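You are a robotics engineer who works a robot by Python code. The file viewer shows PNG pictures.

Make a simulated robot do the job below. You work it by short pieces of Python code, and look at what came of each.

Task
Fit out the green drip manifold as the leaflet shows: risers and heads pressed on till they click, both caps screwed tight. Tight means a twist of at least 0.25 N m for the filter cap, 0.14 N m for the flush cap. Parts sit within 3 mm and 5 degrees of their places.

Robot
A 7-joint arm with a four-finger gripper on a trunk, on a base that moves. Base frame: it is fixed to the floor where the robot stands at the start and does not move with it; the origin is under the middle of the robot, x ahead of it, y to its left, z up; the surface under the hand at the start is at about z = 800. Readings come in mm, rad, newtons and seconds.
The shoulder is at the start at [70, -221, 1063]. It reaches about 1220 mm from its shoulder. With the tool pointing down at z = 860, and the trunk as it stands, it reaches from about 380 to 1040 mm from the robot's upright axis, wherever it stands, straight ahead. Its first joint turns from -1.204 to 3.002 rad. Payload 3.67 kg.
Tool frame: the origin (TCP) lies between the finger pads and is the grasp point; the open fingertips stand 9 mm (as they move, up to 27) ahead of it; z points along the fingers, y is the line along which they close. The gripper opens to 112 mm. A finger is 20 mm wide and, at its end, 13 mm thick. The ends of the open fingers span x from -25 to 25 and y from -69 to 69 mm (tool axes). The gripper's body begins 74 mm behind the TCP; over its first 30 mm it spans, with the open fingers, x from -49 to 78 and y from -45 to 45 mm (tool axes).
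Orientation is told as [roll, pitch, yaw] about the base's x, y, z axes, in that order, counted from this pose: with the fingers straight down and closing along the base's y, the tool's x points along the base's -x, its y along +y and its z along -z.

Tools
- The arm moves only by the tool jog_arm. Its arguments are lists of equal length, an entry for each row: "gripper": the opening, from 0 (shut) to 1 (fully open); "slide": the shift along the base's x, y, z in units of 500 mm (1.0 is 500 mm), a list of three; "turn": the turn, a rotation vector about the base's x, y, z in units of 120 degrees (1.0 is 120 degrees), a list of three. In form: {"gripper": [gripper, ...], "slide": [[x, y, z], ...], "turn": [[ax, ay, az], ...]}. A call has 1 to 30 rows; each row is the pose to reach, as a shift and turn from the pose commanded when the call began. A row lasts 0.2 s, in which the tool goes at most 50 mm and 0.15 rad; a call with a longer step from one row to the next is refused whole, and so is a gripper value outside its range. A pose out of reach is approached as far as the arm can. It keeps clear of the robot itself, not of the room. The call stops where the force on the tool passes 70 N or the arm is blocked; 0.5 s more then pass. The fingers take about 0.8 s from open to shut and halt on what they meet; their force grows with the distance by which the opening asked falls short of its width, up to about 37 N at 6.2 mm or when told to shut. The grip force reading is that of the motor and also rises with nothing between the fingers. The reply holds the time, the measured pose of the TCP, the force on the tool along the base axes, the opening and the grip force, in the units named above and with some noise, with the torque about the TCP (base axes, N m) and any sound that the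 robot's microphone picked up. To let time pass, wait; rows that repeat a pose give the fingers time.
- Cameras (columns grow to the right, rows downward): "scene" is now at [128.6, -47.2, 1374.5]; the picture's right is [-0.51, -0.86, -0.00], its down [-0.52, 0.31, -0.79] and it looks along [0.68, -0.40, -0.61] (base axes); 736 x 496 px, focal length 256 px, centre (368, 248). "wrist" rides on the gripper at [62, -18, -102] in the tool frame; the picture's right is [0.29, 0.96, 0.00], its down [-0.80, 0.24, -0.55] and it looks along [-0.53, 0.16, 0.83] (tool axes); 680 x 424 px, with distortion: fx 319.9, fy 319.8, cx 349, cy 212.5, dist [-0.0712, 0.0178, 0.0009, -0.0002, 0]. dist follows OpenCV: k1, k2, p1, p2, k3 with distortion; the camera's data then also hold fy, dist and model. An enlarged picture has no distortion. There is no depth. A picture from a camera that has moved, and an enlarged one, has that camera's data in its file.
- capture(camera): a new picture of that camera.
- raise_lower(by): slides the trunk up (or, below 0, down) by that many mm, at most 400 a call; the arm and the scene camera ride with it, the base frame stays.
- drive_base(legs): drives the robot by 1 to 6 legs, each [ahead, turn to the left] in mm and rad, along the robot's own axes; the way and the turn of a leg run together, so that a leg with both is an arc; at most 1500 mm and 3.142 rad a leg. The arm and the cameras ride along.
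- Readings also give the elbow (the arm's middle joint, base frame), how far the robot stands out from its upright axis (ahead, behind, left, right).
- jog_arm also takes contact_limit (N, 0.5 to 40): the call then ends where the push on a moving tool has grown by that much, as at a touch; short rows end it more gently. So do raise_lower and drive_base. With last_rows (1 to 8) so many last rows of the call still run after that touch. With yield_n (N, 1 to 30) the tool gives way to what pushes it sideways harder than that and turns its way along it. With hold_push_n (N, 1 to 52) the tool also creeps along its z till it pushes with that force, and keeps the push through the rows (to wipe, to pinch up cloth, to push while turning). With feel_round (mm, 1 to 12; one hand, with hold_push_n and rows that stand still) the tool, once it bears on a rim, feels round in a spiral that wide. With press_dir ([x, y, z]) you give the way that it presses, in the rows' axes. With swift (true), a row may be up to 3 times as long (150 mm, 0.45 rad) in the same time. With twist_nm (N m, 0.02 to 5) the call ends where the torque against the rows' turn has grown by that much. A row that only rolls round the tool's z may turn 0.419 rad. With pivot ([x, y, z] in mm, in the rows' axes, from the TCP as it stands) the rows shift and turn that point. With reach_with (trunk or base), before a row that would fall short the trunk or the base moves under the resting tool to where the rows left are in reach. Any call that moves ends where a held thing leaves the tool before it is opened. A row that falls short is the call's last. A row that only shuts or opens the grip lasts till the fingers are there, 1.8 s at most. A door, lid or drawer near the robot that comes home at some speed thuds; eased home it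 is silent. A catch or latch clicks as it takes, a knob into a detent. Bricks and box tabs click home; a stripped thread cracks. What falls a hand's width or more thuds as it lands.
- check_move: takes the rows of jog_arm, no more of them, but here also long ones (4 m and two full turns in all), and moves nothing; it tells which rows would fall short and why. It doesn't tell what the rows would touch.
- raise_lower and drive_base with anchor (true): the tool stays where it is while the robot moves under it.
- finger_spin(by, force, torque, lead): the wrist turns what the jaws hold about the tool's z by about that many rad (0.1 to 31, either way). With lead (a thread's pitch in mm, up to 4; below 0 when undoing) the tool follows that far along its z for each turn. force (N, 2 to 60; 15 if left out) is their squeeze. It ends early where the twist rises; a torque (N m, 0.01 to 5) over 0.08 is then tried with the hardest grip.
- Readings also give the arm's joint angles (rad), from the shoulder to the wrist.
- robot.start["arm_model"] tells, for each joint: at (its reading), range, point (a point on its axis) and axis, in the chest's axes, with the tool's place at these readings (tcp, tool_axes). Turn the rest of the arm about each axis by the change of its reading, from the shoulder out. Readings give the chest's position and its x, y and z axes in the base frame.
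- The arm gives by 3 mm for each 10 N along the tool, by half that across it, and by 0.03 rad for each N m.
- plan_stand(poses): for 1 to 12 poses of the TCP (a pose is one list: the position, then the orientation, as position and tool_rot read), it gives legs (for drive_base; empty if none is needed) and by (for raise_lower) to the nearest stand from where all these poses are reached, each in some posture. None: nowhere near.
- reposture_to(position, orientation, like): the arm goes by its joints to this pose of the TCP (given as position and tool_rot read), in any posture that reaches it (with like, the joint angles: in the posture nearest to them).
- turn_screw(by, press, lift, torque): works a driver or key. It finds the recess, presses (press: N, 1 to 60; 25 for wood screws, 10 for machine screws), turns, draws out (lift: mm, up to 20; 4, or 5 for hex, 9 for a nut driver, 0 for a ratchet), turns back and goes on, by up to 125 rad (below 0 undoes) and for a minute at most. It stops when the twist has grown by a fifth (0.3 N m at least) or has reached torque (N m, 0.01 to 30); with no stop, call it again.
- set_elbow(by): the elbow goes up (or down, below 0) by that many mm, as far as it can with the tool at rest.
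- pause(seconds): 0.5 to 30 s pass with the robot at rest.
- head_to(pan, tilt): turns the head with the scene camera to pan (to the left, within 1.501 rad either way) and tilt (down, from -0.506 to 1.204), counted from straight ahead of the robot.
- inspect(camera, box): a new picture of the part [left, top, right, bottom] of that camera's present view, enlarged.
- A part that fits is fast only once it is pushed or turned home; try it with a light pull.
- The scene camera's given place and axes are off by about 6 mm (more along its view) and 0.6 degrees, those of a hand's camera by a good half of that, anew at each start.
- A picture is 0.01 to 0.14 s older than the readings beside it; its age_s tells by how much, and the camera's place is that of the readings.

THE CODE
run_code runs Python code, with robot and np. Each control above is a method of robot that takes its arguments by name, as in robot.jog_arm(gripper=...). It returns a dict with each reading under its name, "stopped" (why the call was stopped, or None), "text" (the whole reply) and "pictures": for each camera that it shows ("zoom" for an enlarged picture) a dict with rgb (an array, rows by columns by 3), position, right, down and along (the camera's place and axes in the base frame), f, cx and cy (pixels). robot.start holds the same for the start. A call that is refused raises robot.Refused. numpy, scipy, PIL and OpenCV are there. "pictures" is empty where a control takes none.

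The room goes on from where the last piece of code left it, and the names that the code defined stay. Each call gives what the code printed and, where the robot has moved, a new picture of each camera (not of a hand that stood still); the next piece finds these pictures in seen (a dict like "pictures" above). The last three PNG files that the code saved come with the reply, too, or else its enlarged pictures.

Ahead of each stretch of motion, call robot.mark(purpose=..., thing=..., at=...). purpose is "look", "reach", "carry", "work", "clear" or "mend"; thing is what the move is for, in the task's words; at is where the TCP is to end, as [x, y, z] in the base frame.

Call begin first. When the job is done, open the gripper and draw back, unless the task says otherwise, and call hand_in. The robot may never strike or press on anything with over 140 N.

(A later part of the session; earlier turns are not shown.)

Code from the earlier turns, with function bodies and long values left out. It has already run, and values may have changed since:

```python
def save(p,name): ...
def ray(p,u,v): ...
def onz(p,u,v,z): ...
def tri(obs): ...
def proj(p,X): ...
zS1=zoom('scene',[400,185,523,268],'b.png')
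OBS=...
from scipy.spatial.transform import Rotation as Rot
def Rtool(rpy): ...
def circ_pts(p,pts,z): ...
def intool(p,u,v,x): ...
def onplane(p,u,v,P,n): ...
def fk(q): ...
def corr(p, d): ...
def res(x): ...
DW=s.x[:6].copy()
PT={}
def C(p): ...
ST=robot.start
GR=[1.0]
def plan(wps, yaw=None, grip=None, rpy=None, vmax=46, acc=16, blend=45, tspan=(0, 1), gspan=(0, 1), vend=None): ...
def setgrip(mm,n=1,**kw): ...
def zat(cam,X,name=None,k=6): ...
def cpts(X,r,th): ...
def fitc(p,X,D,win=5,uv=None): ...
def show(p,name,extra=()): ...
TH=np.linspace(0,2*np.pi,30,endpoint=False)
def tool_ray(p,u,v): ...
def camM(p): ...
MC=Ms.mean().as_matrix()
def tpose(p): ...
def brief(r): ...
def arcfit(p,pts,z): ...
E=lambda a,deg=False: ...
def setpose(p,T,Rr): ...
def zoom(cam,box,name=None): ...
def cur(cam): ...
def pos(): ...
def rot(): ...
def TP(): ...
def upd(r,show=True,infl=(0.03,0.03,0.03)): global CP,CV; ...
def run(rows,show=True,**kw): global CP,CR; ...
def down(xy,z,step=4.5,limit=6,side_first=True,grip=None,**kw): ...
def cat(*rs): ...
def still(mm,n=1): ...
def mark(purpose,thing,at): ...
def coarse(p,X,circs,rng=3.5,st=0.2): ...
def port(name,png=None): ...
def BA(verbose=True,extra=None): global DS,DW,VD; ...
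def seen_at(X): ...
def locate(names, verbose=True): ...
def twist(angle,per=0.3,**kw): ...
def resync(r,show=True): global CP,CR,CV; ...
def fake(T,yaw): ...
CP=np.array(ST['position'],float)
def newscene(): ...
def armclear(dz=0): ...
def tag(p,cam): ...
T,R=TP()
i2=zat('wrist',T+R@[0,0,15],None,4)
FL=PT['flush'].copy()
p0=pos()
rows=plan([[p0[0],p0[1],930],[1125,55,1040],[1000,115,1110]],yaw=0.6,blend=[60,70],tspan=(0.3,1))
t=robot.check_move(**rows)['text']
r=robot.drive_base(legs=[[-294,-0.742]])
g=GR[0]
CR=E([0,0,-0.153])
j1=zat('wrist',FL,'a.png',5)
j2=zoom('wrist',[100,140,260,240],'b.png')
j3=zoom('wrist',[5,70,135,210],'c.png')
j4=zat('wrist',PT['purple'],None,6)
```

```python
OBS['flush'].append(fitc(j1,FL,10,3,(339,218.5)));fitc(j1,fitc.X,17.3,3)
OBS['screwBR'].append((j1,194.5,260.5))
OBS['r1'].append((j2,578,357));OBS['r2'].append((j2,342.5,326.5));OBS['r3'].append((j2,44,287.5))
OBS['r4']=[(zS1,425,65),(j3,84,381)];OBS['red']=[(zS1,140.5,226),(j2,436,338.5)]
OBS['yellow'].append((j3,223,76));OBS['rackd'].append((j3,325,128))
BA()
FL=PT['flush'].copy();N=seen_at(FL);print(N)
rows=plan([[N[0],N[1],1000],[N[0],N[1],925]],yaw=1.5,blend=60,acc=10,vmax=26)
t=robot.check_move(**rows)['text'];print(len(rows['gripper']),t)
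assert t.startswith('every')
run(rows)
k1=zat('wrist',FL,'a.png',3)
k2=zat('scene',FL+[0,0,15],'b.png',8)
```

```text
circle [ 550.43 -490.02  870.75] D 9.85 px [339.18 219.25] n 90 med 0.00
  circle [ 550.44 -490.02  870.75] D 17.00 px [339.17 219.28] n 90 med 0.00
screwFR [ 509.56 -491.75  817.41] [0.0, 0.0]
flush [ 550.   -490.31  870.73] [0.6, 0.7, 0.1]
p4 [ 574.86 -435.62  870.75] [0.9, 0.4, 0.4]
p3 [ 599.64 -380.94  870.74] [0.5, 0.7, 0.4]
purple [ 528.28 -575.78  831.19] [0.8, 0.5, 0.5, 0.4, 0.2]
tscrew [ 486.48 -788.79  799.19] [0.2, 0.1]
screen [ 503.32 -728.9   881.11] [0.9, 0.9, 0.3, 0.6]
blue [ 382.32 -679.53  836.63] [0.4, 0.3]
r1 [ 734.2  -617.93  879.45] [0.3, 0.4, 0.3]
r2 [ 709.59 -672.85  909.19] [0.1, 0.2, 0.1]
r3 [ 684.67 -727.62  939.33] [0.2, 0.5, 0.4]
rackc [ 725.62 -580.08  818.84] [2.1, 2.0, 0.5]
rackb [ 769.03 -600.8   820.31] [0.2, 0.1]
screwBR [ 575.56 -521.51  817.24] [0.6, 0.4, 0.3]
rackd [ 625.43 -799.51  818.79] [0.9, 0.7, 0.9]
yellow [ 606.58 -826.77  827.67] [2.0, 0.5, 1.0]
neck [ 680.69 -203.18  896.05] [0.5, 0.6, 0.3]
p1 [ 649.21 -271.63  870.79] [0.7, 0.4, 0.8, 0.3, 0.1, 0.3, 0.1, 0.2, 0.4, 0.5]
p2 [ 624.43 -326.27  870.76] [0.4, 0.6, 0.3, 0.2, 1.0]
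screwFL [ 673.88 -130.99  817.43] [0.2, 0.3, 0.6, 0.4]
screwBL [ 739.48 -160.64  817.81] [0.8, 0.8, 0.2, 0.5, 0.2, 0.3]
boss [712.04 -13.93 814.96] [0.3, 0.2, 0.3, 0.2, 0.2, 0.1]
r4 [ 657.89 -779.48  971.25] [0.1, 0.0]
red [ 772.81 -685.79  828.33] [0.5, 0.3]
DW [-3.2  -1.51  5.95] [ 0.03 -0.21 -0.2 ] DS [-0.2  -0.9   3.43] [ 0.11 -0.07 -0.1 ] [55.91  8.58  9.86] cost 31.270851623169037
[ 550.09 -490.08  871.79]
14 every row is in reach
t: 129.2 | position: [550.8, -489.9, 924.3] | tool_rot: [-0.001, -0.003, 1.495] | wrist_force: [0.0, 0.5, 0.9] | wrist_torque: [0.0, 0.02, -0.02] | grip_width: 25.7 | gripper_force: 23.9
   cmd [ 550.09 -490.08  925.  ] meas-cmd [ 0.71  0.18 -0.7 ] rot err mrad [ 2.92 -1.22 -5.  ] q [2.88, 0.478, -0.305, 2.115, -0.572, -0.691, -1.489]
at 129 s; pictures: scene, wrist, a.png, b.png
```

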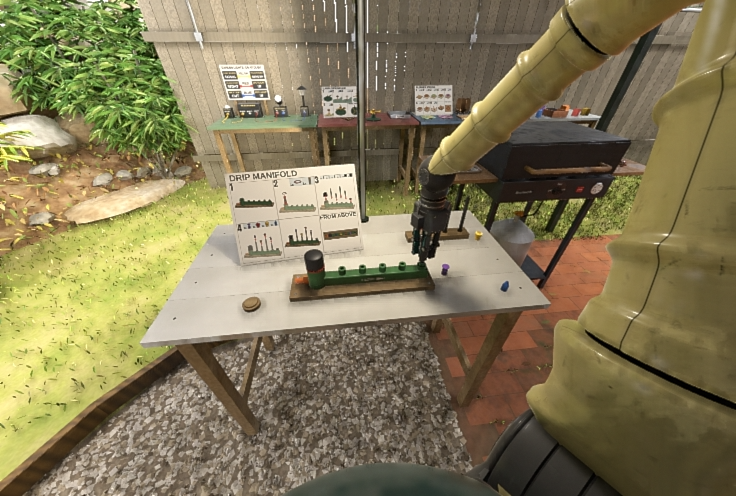

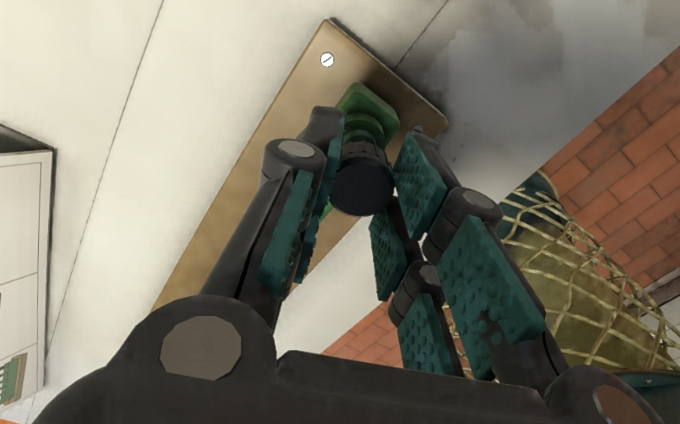

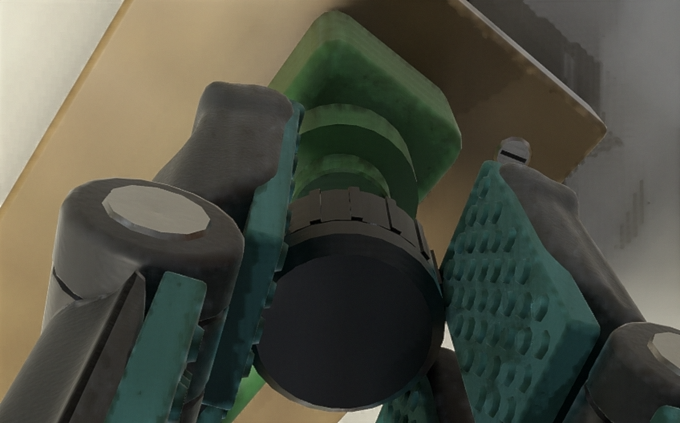

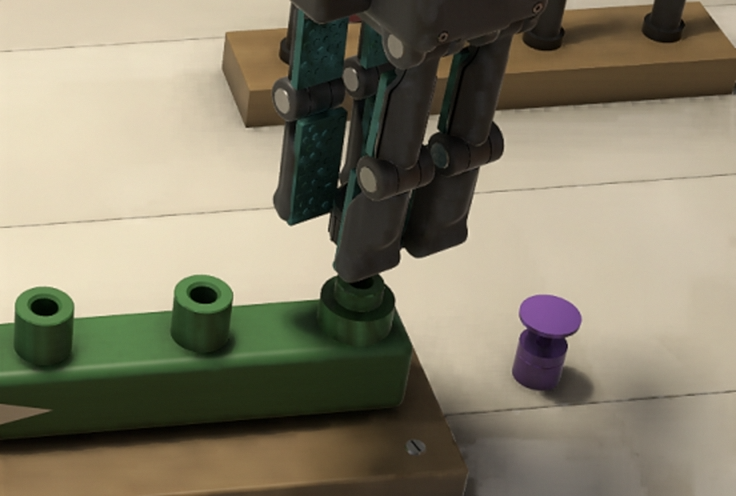

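```python
k3=zat('wrist',PT['screwBR'],None,6);fitc(k3,coarse(k3,PT['screwBR'],[(7.8,0)]),7.8,5);print(fitc.X-PT['screwBR']);show(k3,'b.png')
for dz in (7,8,9): fitc(j1,FL-[0,0,dz],28,3)
k1=zat('wrist',FL,None,6)
show(k1,'a.png',[cpts(FL-[0,0,8],14,TH),cpts(FL,8.5,TH)])
```

```text
circle [ 574.73 -521.25  817.24] D 7.84 px [348.52 220.11] n 71 med 0.34
[-0.83  0.27  0.  ]
  circle [ 549.88 -490.34  863.73] D 27.91 px [338.6  211.22] n 88 med 0.03
  circle [ 550.08 -490.29  862.73] D 27.99 px [338.61 211.22] n 88 med 0.03
  circle [ 550.28 -490.25  861.73] D 28.07 px [338.6 211.2] n 88 med 0.03
at 129 s; pictures: b.png, a.png
```

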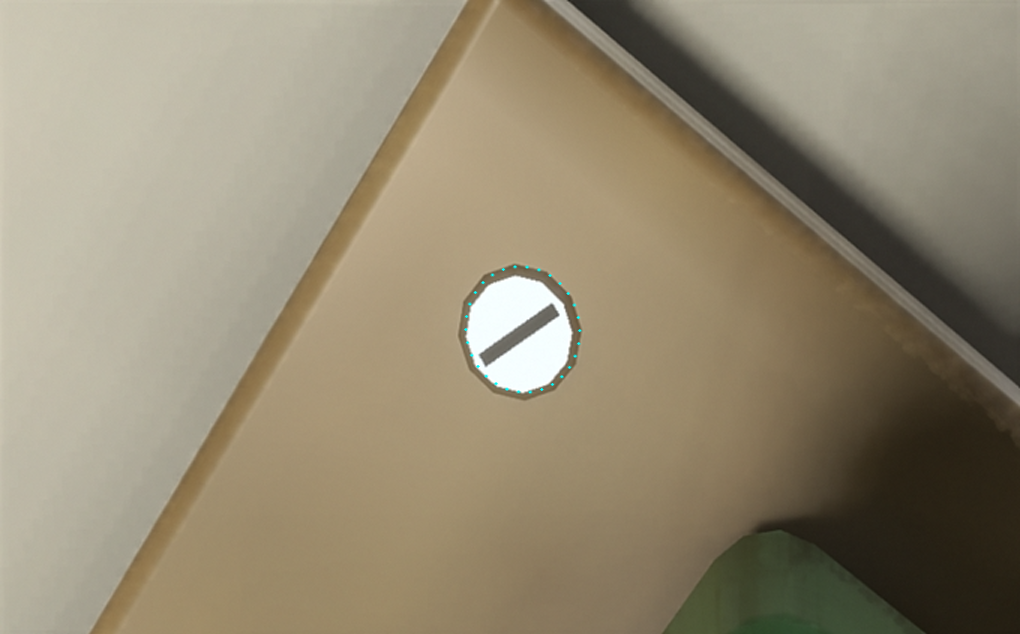

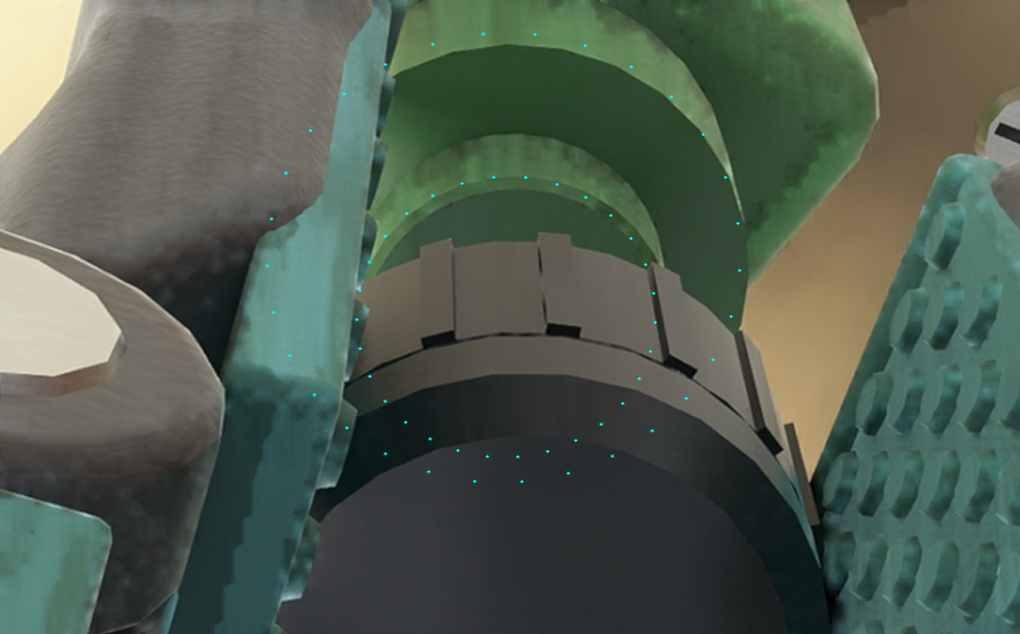

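```python
r=down([549.65,-490.0],897,step=3.5,limit=4,side_first=False)
assert r['stopped'] and 899<pos()[2]<906
k2=zat('scene',FL+[0,0,5],'a.png',10)
mark('work','flush cap',[FL[0],FL[1],895])
r=twist(3.6,0.28,hold_push_n=4,twist_nm=0.14)
k2=zat('scene',FL+[0,0,5],'b.png',10)
k1=zat('wrist',FL,'c.png',3)
```

```text
t: 131.4 | position: [547.9, -490.8, 900.3] | tool_rot: [0.0, -0.003, 1.495] | wrist_force: [-1.2, 2.6, 1.5] | wrist_torque: [-0.01, 0.02, 0.04] | grip_width: 25.4 | gripper_force: 23.9 | stopped in row 8: the force on the tool changed by as much as was asked; the commanded pose now lies on the row's line, as far along as the tool got
   cmd [ 549.65 -490.    900.31] meas-cmd [-1.75 -0.8  -0.01] rot err mrad [ 2.99 -0.22 -5.  ] q [2.84, 0.483, -0.309, 2.122, -0.586, -0.646, -1.478]
t: 134.6 | position: [549.4, -489.8, 899.2] | tool_rot: [0.002, 0.001, -2.104] | wrist_force: [-2.9, -1.4, 3.4] | wrist_torque: [-0.02, -0.01, 0.02] | grip_width: 25.4 | gripper_force: 23.5
   cmd [ 549.65 -490.    899.2 ] meas-cmd [-0.25  0.2  -0.  ] rot err mrad [-0.15 -2.23 -4.  ] q [2.484, -0.141, -0.73, 2.124, 0.813, -0.742, 0.873]
at 135 s; pictures: scene, wrist, a.png, b.png, c.png
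```

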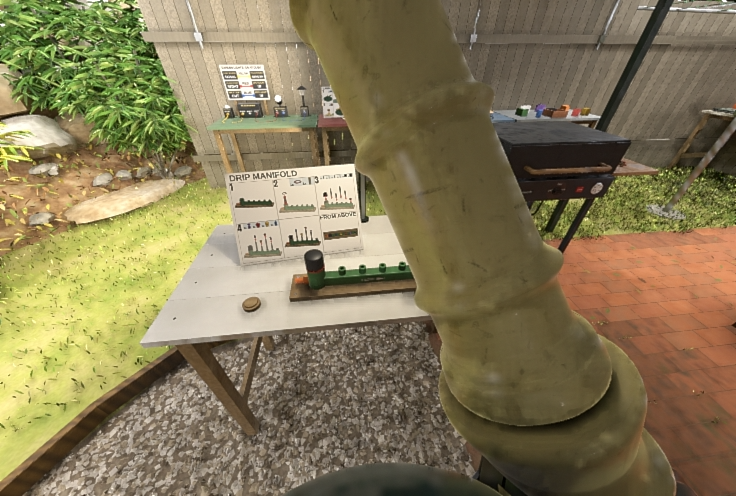

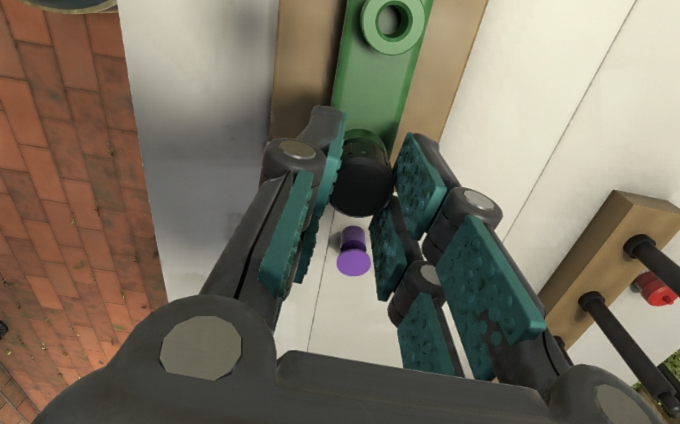

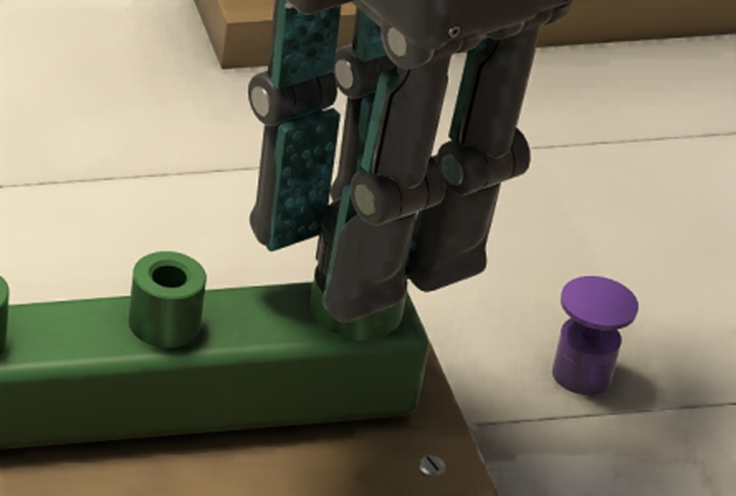

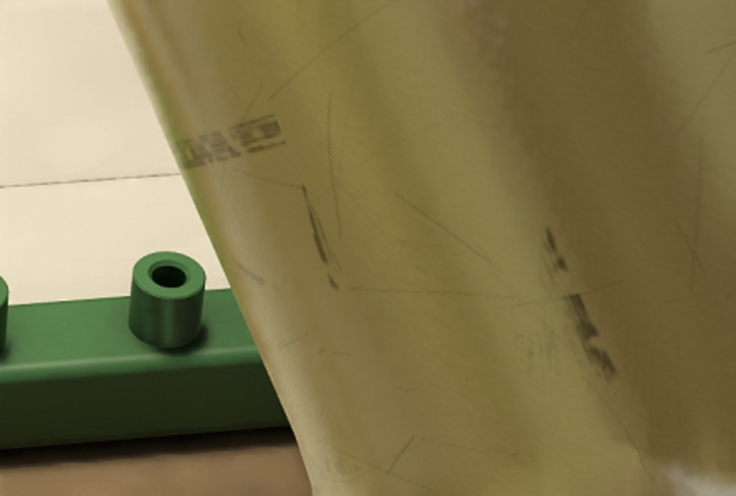

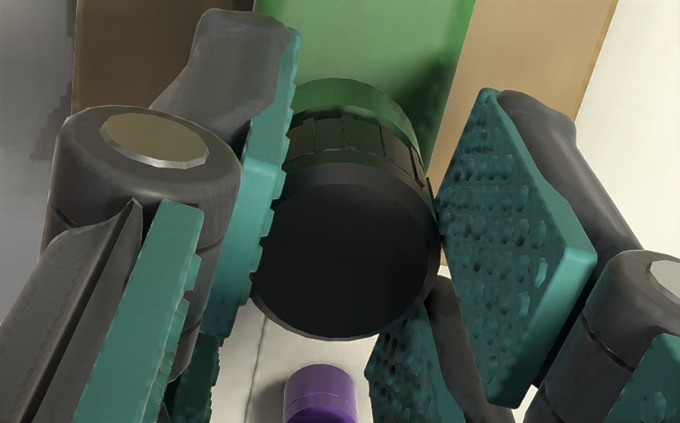

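```python
s=locate(['p4']);OBS['p4'].append(locate.ob[0])
k3=zat('wrist',PT['purple'],None,6);OBS['purple'].append(fitc(k3,coarse(k3,PT['purple'],[(24,0)]),24,3))
k4=zoom('wrist',[570,225,680,330],'c.png')
r=resync(robot.finger_spin(by=20,force=20,torque=0.22,lead=2))
k2=zat('scene',FL+[0,0,5],'b.png',10)
k1=zat('wrist',FL,'a.png',3)
```

```text
circle [ 574.43 -435.72  870.75] D 12.88 px [331.05 135.71] n 90 med 0.14
  true-cmd [0.29 0.17 1.21] true tcp [ 549.94 -489.83  900.41]
  circle [ 527.28 -576.2   831.19] D 24.04 px [331.29 213.24] n 88 med 0.12
t: 178.2 | position: [549.1, -489.3, 892.8] | tool_rot: [0.01, 0.013, -0.517] | wrist_force: [0.2, 0.3, -0.6] | mean force: [-0.1, 0.25, -0.76] | wrist_torque: [0.0, 0.01, -0.01] | grip_width: 39.0 | gripper_force: 0.1 | fingers rolled: 15.08 | strokes: 7 | stopped: the twist at the wrist rose to the torque asked for
   cmd [ 549.1 -489.3  892.8] meas-cmd [0. 0. 0.] rot err mrad [0. 0. 0.] q [2.742, 0.288, -0.419, 2.117, -0.136, -0.559, 0.129]
at 178 s; pictures: scene, wrist, c.png, b.png, a.png
```

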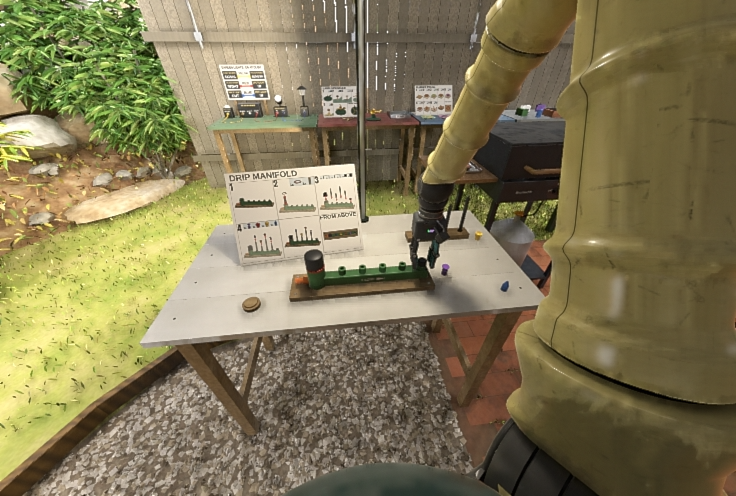

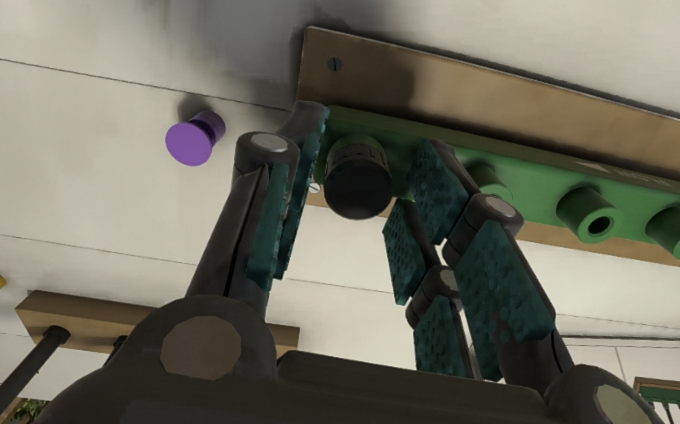

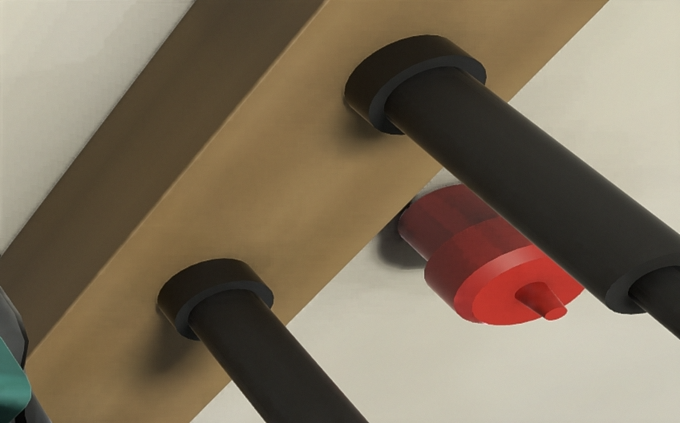

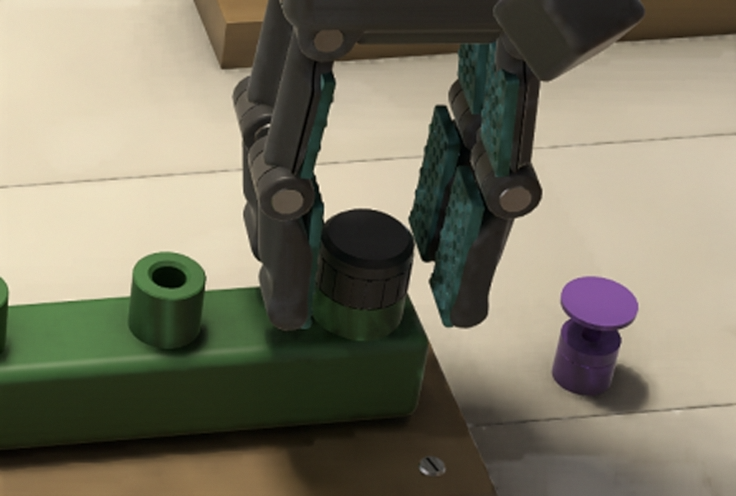

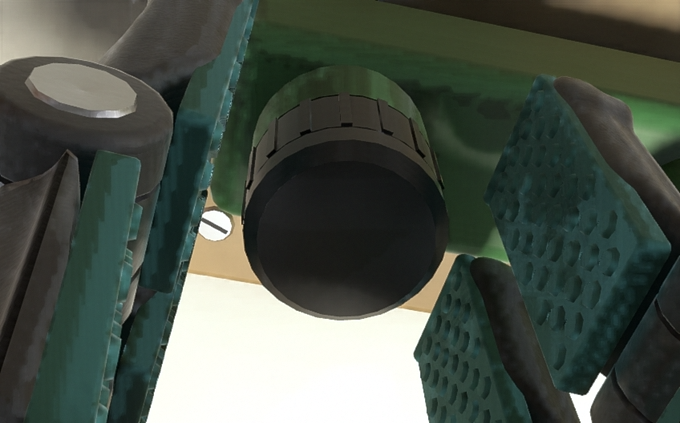

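```python
s=locate(['p3']);CP=CP+0.7*s;CR=E([0.009,0.012,-0.514])
p0=pos();X=PT['r1']
mark('reach','shortest riser',[X[0],X[1],X[2]-22])
rows=plan([[p0[0],p0[1],965],[X[0],X[1],975],[X[0],X[1],922]],yaw=-0.45,grip=32,blend=[45,40],gspan=(0.25,1))
t=robot.check_move(**rows)['text'];print(len(rows['gripper']),t)
assert t.startswith('every')
run(rows)
m1=zat('wrist',X-[0,0,20],'a.png',5)
m2=zat('scene',X,'b.png',6)
```

```text
circle [ 598.96 -380.3   870.74] D 12.89 px [343.26 203.82] n 85 med 0.02
  true-cmd [-0.24 -1.47  0.98] true tcp [ 548.86 -490.77  893.78]
10 every row is in reach
t: 180.7 | position: [734.0, -618.4, 921.8] | tool_rot: [0.003, 0.001, -0.456] | wrist_force: [-0.2, 0.9, 0.2] | wrist_torque: [-0.02, 0.01, 0.0] | grip_width: 31.7 | gripper_force: 0.1
   cmd [ 734.2  -617.93  922.  ] meas-cmd [-0.2  -0.47 -0.2 ] rot err mrad [ 3.14 -0.41 -6.  ] q [2.496, 0.414, -0.339, 1.515, -0.131, -0.887, 0.01]
at 181 s; pictures: scene, wrist, a.png, b.png
```

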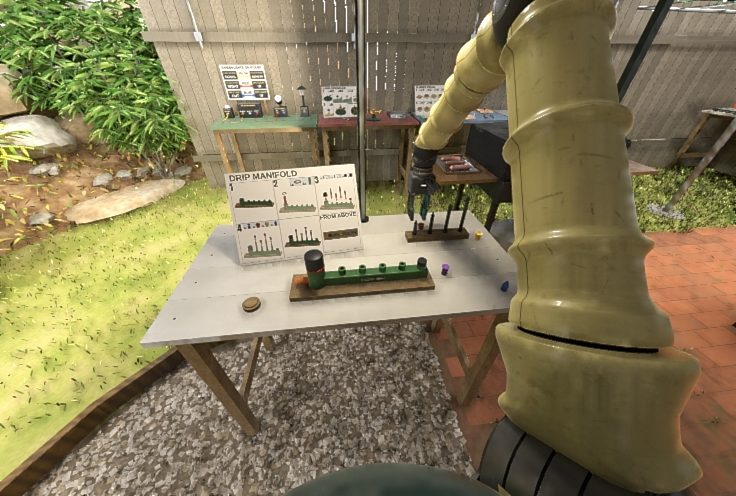

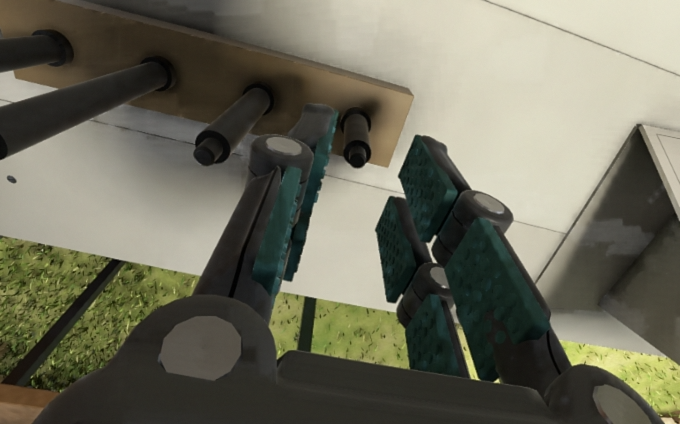

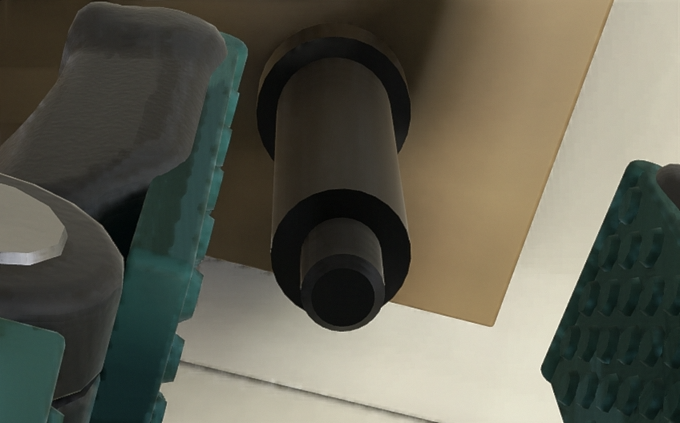

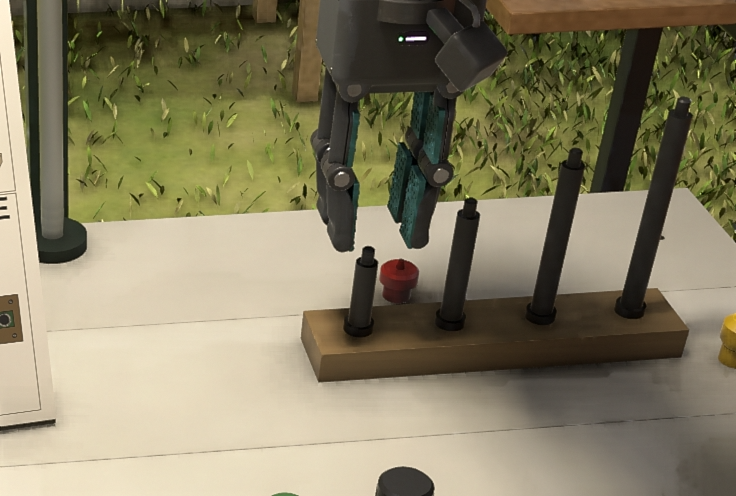

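```python
fitc(m1,X,5.4,3,(343,297));Xt=fitc.X.copy()
for dz in (9,10,11): fitc(m1,X-[0,0,dz],13,3,(341,255))
for dz in (55,56): fitc(m1,X-[0,0,dz],17,4,(334,110))
show(m1,'a.png')
```

```text
circle [ 734.68 -618.15  879.45] D 6.05 px [342.95 297.72] n 90 med 0.02
  circle [ 734.23 -618.1   870.45] D 13.99 px [340.93 255.92] n 81 med 0.10
  circle [ 734.94 -618.39  869.45] D 12.74 px [338.95 258.85] n 52 med 0.68
  circle [ 735.08 -618.18  868.45] D 12.62 px [340.96 255.88] n 72 med 0.70
  circle [ 734.08 -618.18  824.45] D 17.56 px [332.83 107.74] n 52 med 0.47
  circle [ 734.81 -618.25  823.45] D 17.22 px [333.   110.96] n 55 med 0.77
at 181 s; pictures: a.png
```

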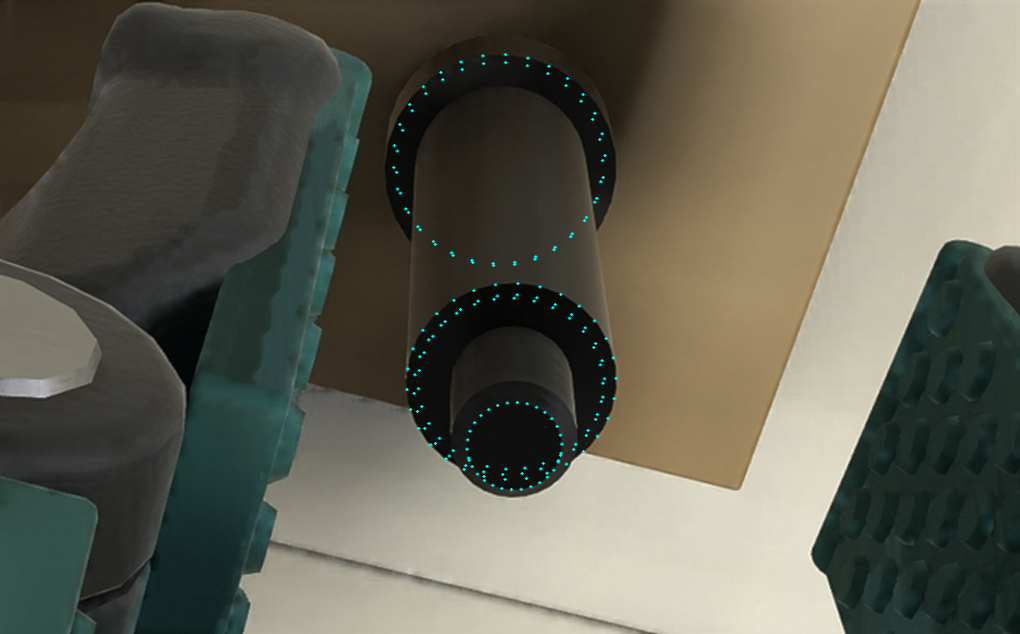

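```python
run(plan([[734.5,-618.3,857.5]],grip=22,acc=12))
setgrip(0)
T,R=TP()
m1=zat('wrist',T+R@[0,0,10],None,2.5)
show(m1,'a.png',[cpts(T+R@[0,0,z],r,TH) for z,r in ((-22,3),(-12,7),(34,9.5))])
m2=zat('scene',X-[0,0,20],'b.png',8)
```

```text
t: 182.7 | position: [733.7, -617.0, 857.4] | tool_rot: [0.003, 0.002, -0.456] | wrist_force: [0.4, -0.2, 0.4] | wrist_torque: [0.03, -0.05, 0.0] | grip_width: 21.7 | gripper_force: 0.0
   cmd [ 734.5 -618.3  857.5] meas-cmd [-0.8  1.3 -0.1] rot err mrad [ 3.57  0.49 -6.  ] q [2.417, 0.443, -0.311, 1.524, -0.141, -0.801, 0.019]
t: 183.3 | position: [734.2, -617.4, 858.6] | tool_rot: [0.0, 0.003, -0.456] | wrist_force: [-1.7, 0.4, 0.8] | mean force: [-0.84, 0.38, 0.72] | wrist_torque: [0.03, 0.08, -0.02] | grip_width: 8.7 | gripper_force: 36.7
   cmd [ 734.5 -618.3  857.5] meas-cmd [-0.3  0.9  1.1] rot err mrad [ 1.31  2.7  -6.  ] q [2.417, 0.445, -0.311, 1.522, -0.141, -0.805, 0.017]
at 183 s; pictures: scene, wrist, a.png, b.png
```

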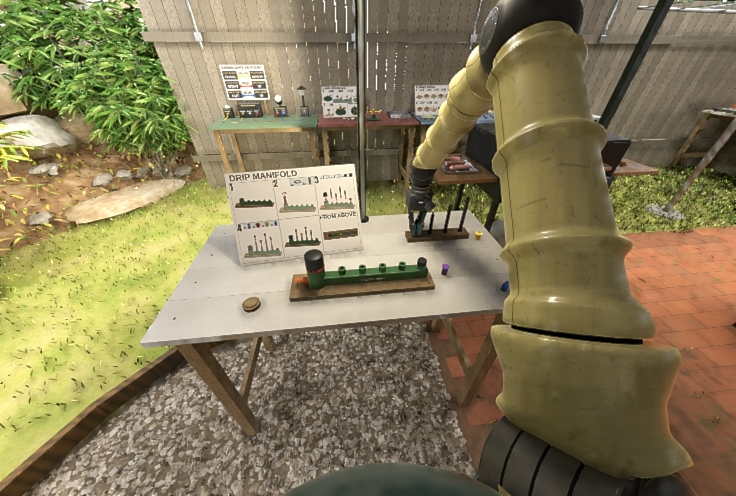

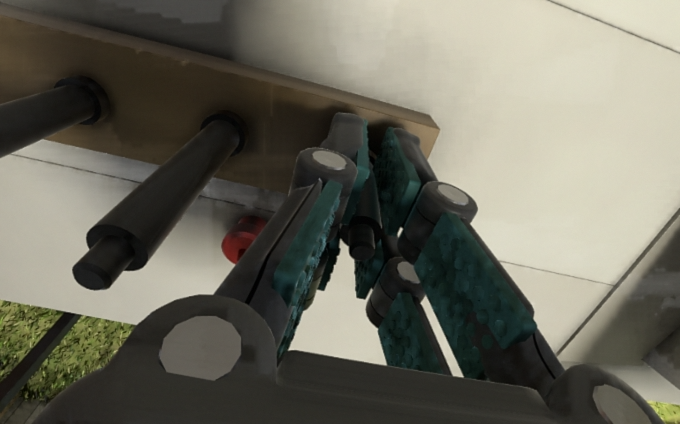

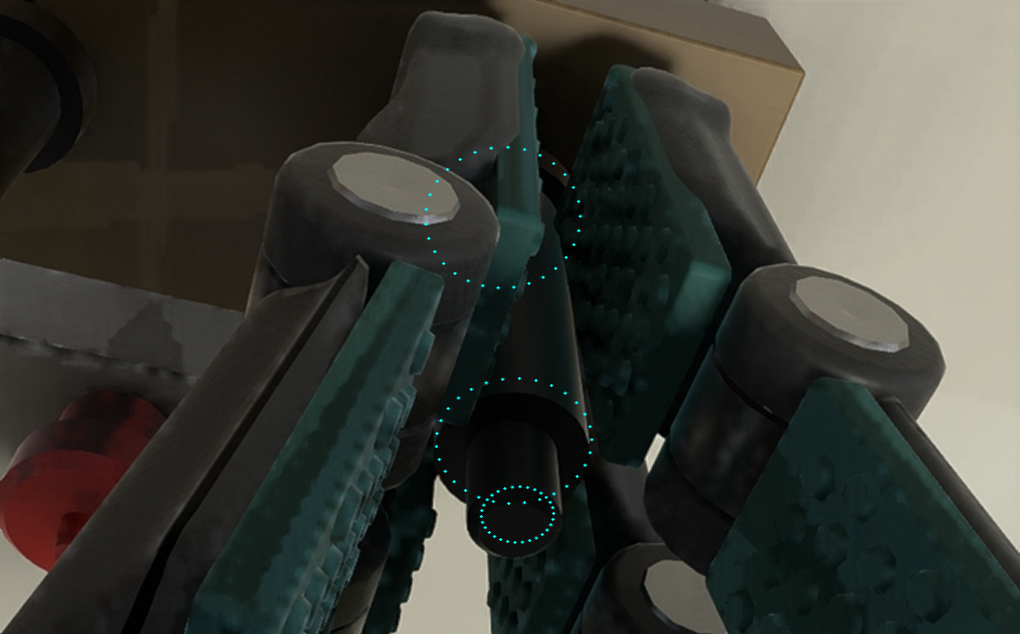

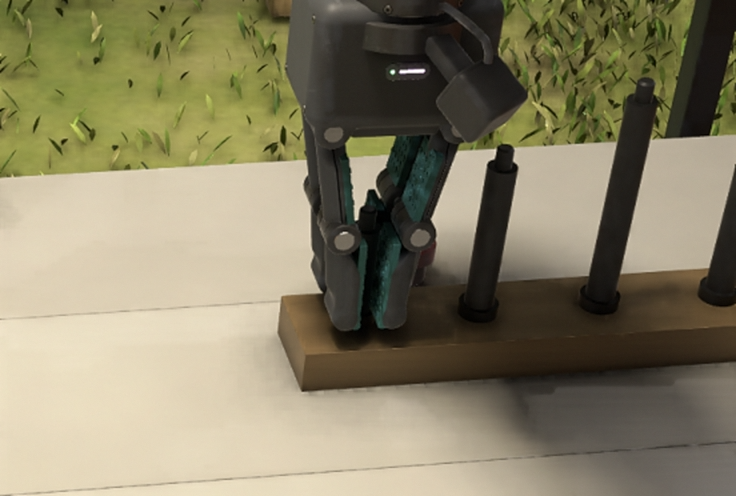

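```python
p0=pos();P=PT['p2']
mark('carry','shortest riser',[P[0],P[1],909])
rows=plan([[p0[0],p0[1],975],[P[0],P[1],980],[P[0],P[1],938]],yaw=-0.5,blend=[75,35],acc=12)
t=robot.check_move(**rows)['text'];print(len(rows['gripper']),t)
assert t.startswith('every')
run(rows)
m2=zat('scene',P+[0,0,25],'b.png',10)
T,R=TP()
m1=zat('wrist',T+R@[0,0,-12],'a.png',6)
```

```text
14 every row is in reach
t: 186.4 | position: [624.1, -325.6, 938.7] | tool_rot: [-0.002, -0.001, -0.502] | wrist_force: [0.1, 0.3, 0.4] | wrist_torque: [-0.01, 0.0, -0.01] | grip_width: 8.7 | gripper_force: 36.6
   cmd [ 624.43 -326.27  938.  ] meas-cmd [-0.33  0.67  0.7 ] rot err mrad [-2.23  0.08 -2.  ] q [2.723, 0.066, -0.164, 2.077, 0.007, -0.639, 0.312]
at 186 s; pictures: scene, wrist, b.png, a.png
```

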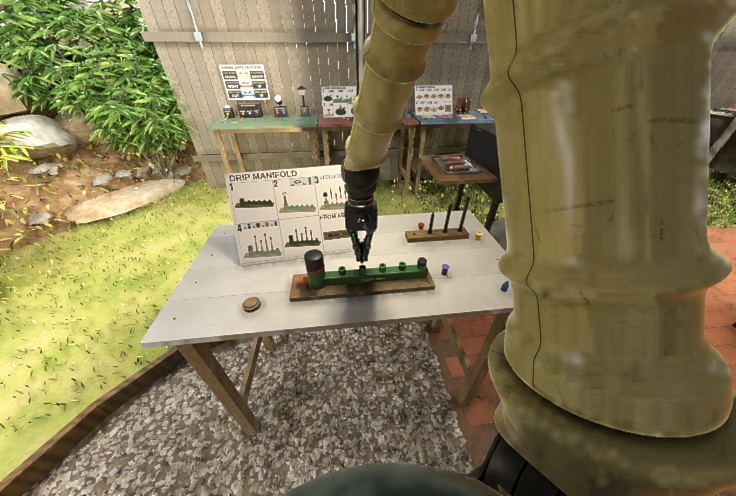

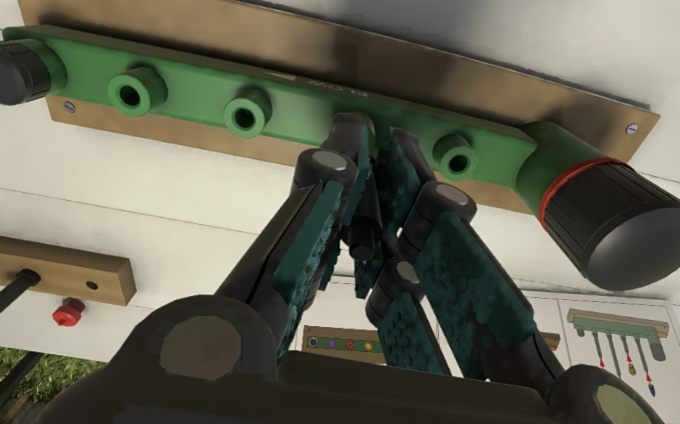

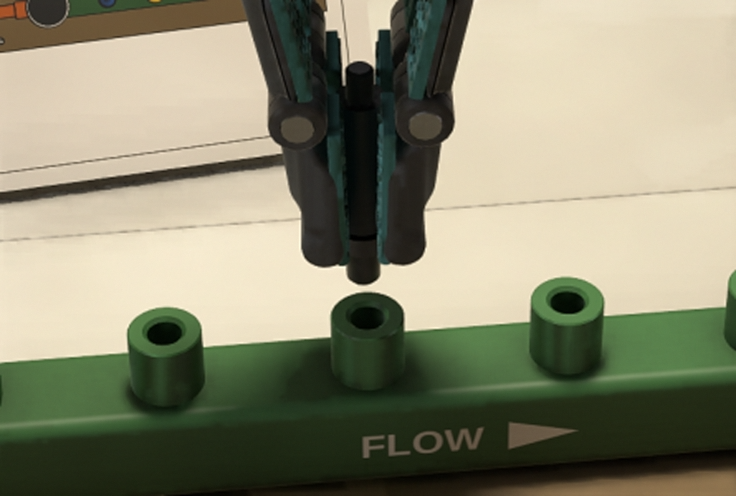

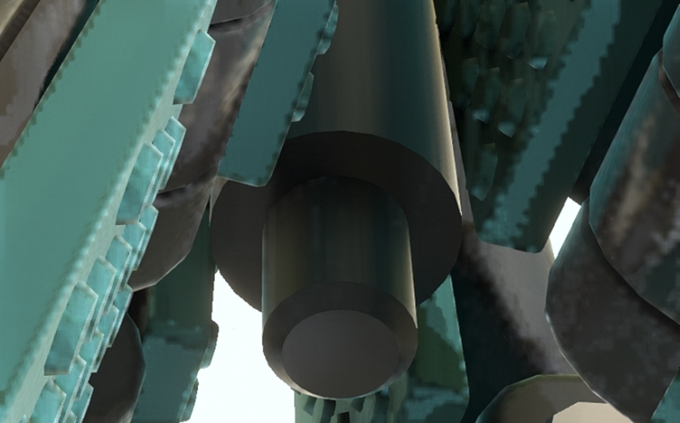

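```python
s=locate(['p1','p3','p4'])
for n,o in zip(['p1','p3','p4'],locate.ob): OBS[n].append(o)
def inhand(p,z,D,circs=None,rng=2.5):
    T,R=TP();q=C(p);Rp=camM(p)@MC.T
    fitc(p,coarse(p,T+R@[0,0,z],circs or [(D,0)],rng,0.15),D,4)
    X=q['position']+(fitc.X-q['position'])*D/fitc.D
    q0=corr(p,DW);X=q0['position']+camM(q0)@camM(q).T@(X-q['position'])
    h=Rp.T@(X-T);print('  in hand',h);return h
h=inhand(m1,-12,14);h2=inhand(m1,-22,6)
BA(False);print({k:PT[k] for k in ('p1','p2','p3','p4')});print(seen_at(PT['p2']))
show(m1,'a.png')
```

```text
circle [ 649.16 -272.85  870.79] D 12.89 px [322.21 215.3 ] n 90 med 0.01
  circle [ 599.62 -381.93  870.74] D 12.88 px [335.1 218.8] n 90 med 0.02
  circle [ 574.85 -436.46  870.75] D 12.89 px [338.84 218.25] n 90 med 0.01
  true-cmd [-0.19  1.25  0.78] true tcp [ 624.25 -325.02  938.78]
  circle [ 625.89 -326.74  950.  ] D 14.10 px [335.89 234.77] n 78 med 0.20
  in hand [ -1.07   0.11 -12.62]
  circle [ 626.06 -326.8   960.  ] D 6.05 px [340.36 354.84] n 82 med 0.17
  in hand [ -1.2    0.11 -22.6 ]
DW [-3.24 -1.45  5.84] [ 0.06 -0.2  -0.19] DS [-0.38 -1.27  3.27] [ 0.08 -0.05 -0.11] [55.96  8.59  9.87] cost 33.179683153408206
{'p1': array([ 649.16, -271.76,  870.78]), 'p2': array([ 624.37, -326.41,  870.77]), 'p3': array([ 599.58, -381.07,  870.75]), 'p4': array([ 574.79, -435.72,  870.74])}
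[ 624.42 -327.34  870.55]
at 186 s; pictures: a.png
```

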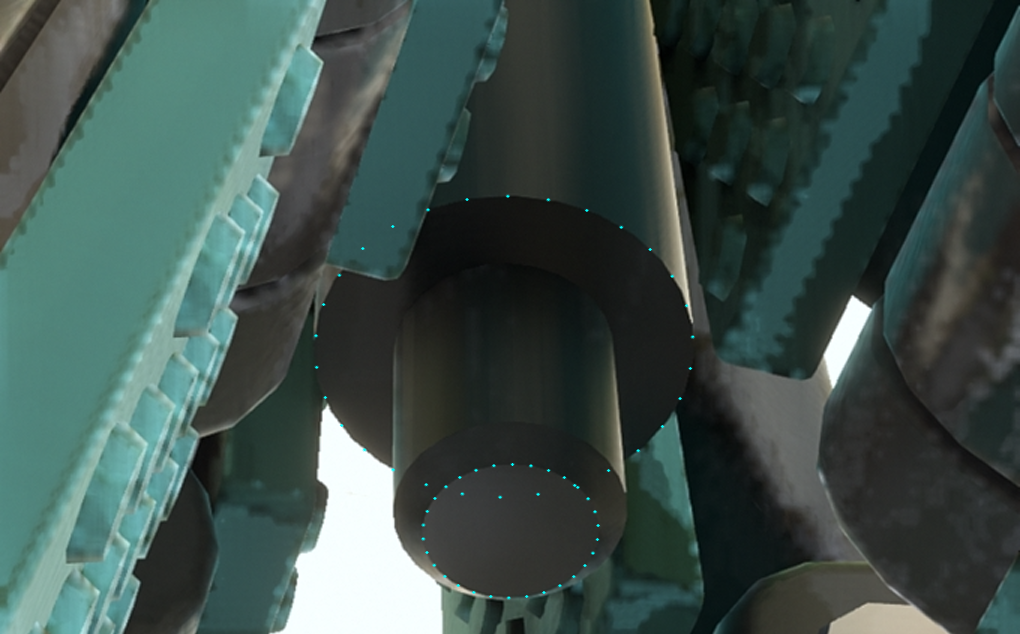

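```python
r=down([624.0,-327.25],905,step=4,limit=6,side_first=False)
m2=zat('scene',P+[0,0,25],'b.png',10)
s=locate(['p1','p3'])
```

```text
t: 189.0 | position: [623.4, -326.2, 907.7] | tool_rot: [0.001, -0.005, -0.503] | wrist_force: [-1.5, 2.2, -0.8] | wrist_torque: [0.01, -0.13, 0.0] | grip_width: 8.7 | gripper_force: 36.7 | heard: snap | stopped in row 9: the force on the tool changed by as much as was asked; the commanded pose now lies on the row's line, as far along as the tool got
   cmd [ 624.   -327.25  907.71] meas-cmd [-0.6   1.05 -0.01] rot err mrad [-1.53 -4.87 -3.  ] q [2.676, 0.075, -0.162, 2.089, 0.007, -0.576, 0.309]
  circle [ 649.2  -272.83  870.78] D 12.91 px [321.43 216.32] n 77 med 0.01
  circle [ 599.55 -381.99  870.75] D 12.90 px [333.37 217.55] n 90 med 0.01
  true-cmd [-0.23  1.04  0.48] true tcp [ 623.77 -326.21  908.18]
at 189 s; pictures: scene, wrist, b.png
```

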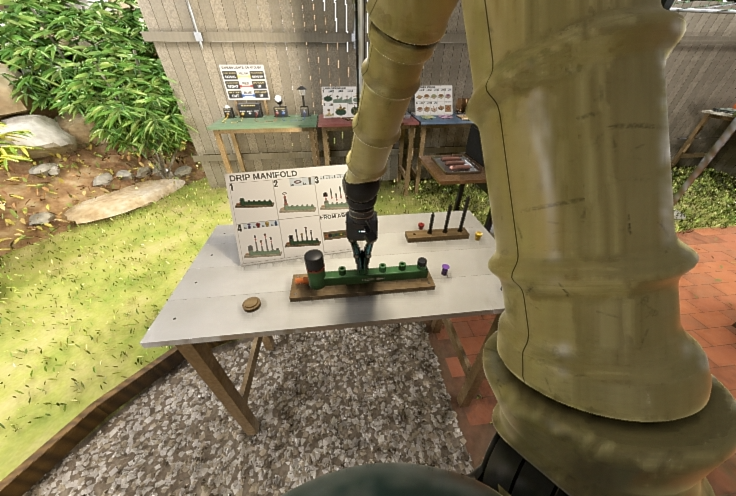

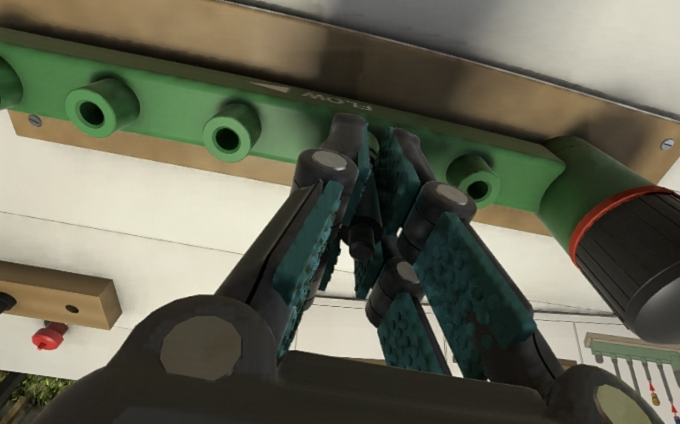

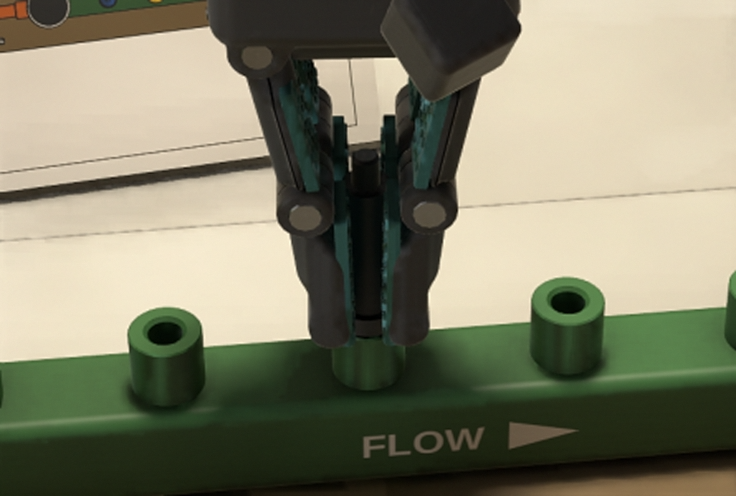

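```python
def pull(mm=1.3):
    return run(dict(gripper=[GR[0]]*3,slide=[[0,0,mm/500]]*3,turn=[[0,0,0]]*3))
mark('work','shortest riser',pos())
r=pull()
s=locate(['p1','p3'])
```

```text
t: 189.6 | position: [623.4, -326.2, 907.7] | tool_rot: [0.001, -0.005, -0.503] | wrist_force: [-0.8, 2.0, -5.7] | mean force: [-0.96, 2.31, -5.2] | wrist_torque: [-0.01, -0.1, -0.01] | grip_width: 8.7 | gripper_force: 36.2
   cmd [ 624.   -327.25  909.01] meas-cmd [-0.6   1.05 -1.31] rot err mrad [-1.53 -4.87 -3.  ] q [2.677, 0.075, -0.162, 2.089, 0.009, -0.576, 0.309]
  circle [ 650.03 -272.39  870.78] D 13.04 px [327.59 225.26] n 80 med 0.04
  circle [ 599.96 -382.63  870.75] D 13.03 px [327.72 223.85] n 90 med 0.01
  true-cmd [-0.23  1.04 -0.82] true tcp [ 623.77 -326.21  908.19]
at 190 s; pictures: scene, wrist, 316_zoom.png, 318_zoom.png
```

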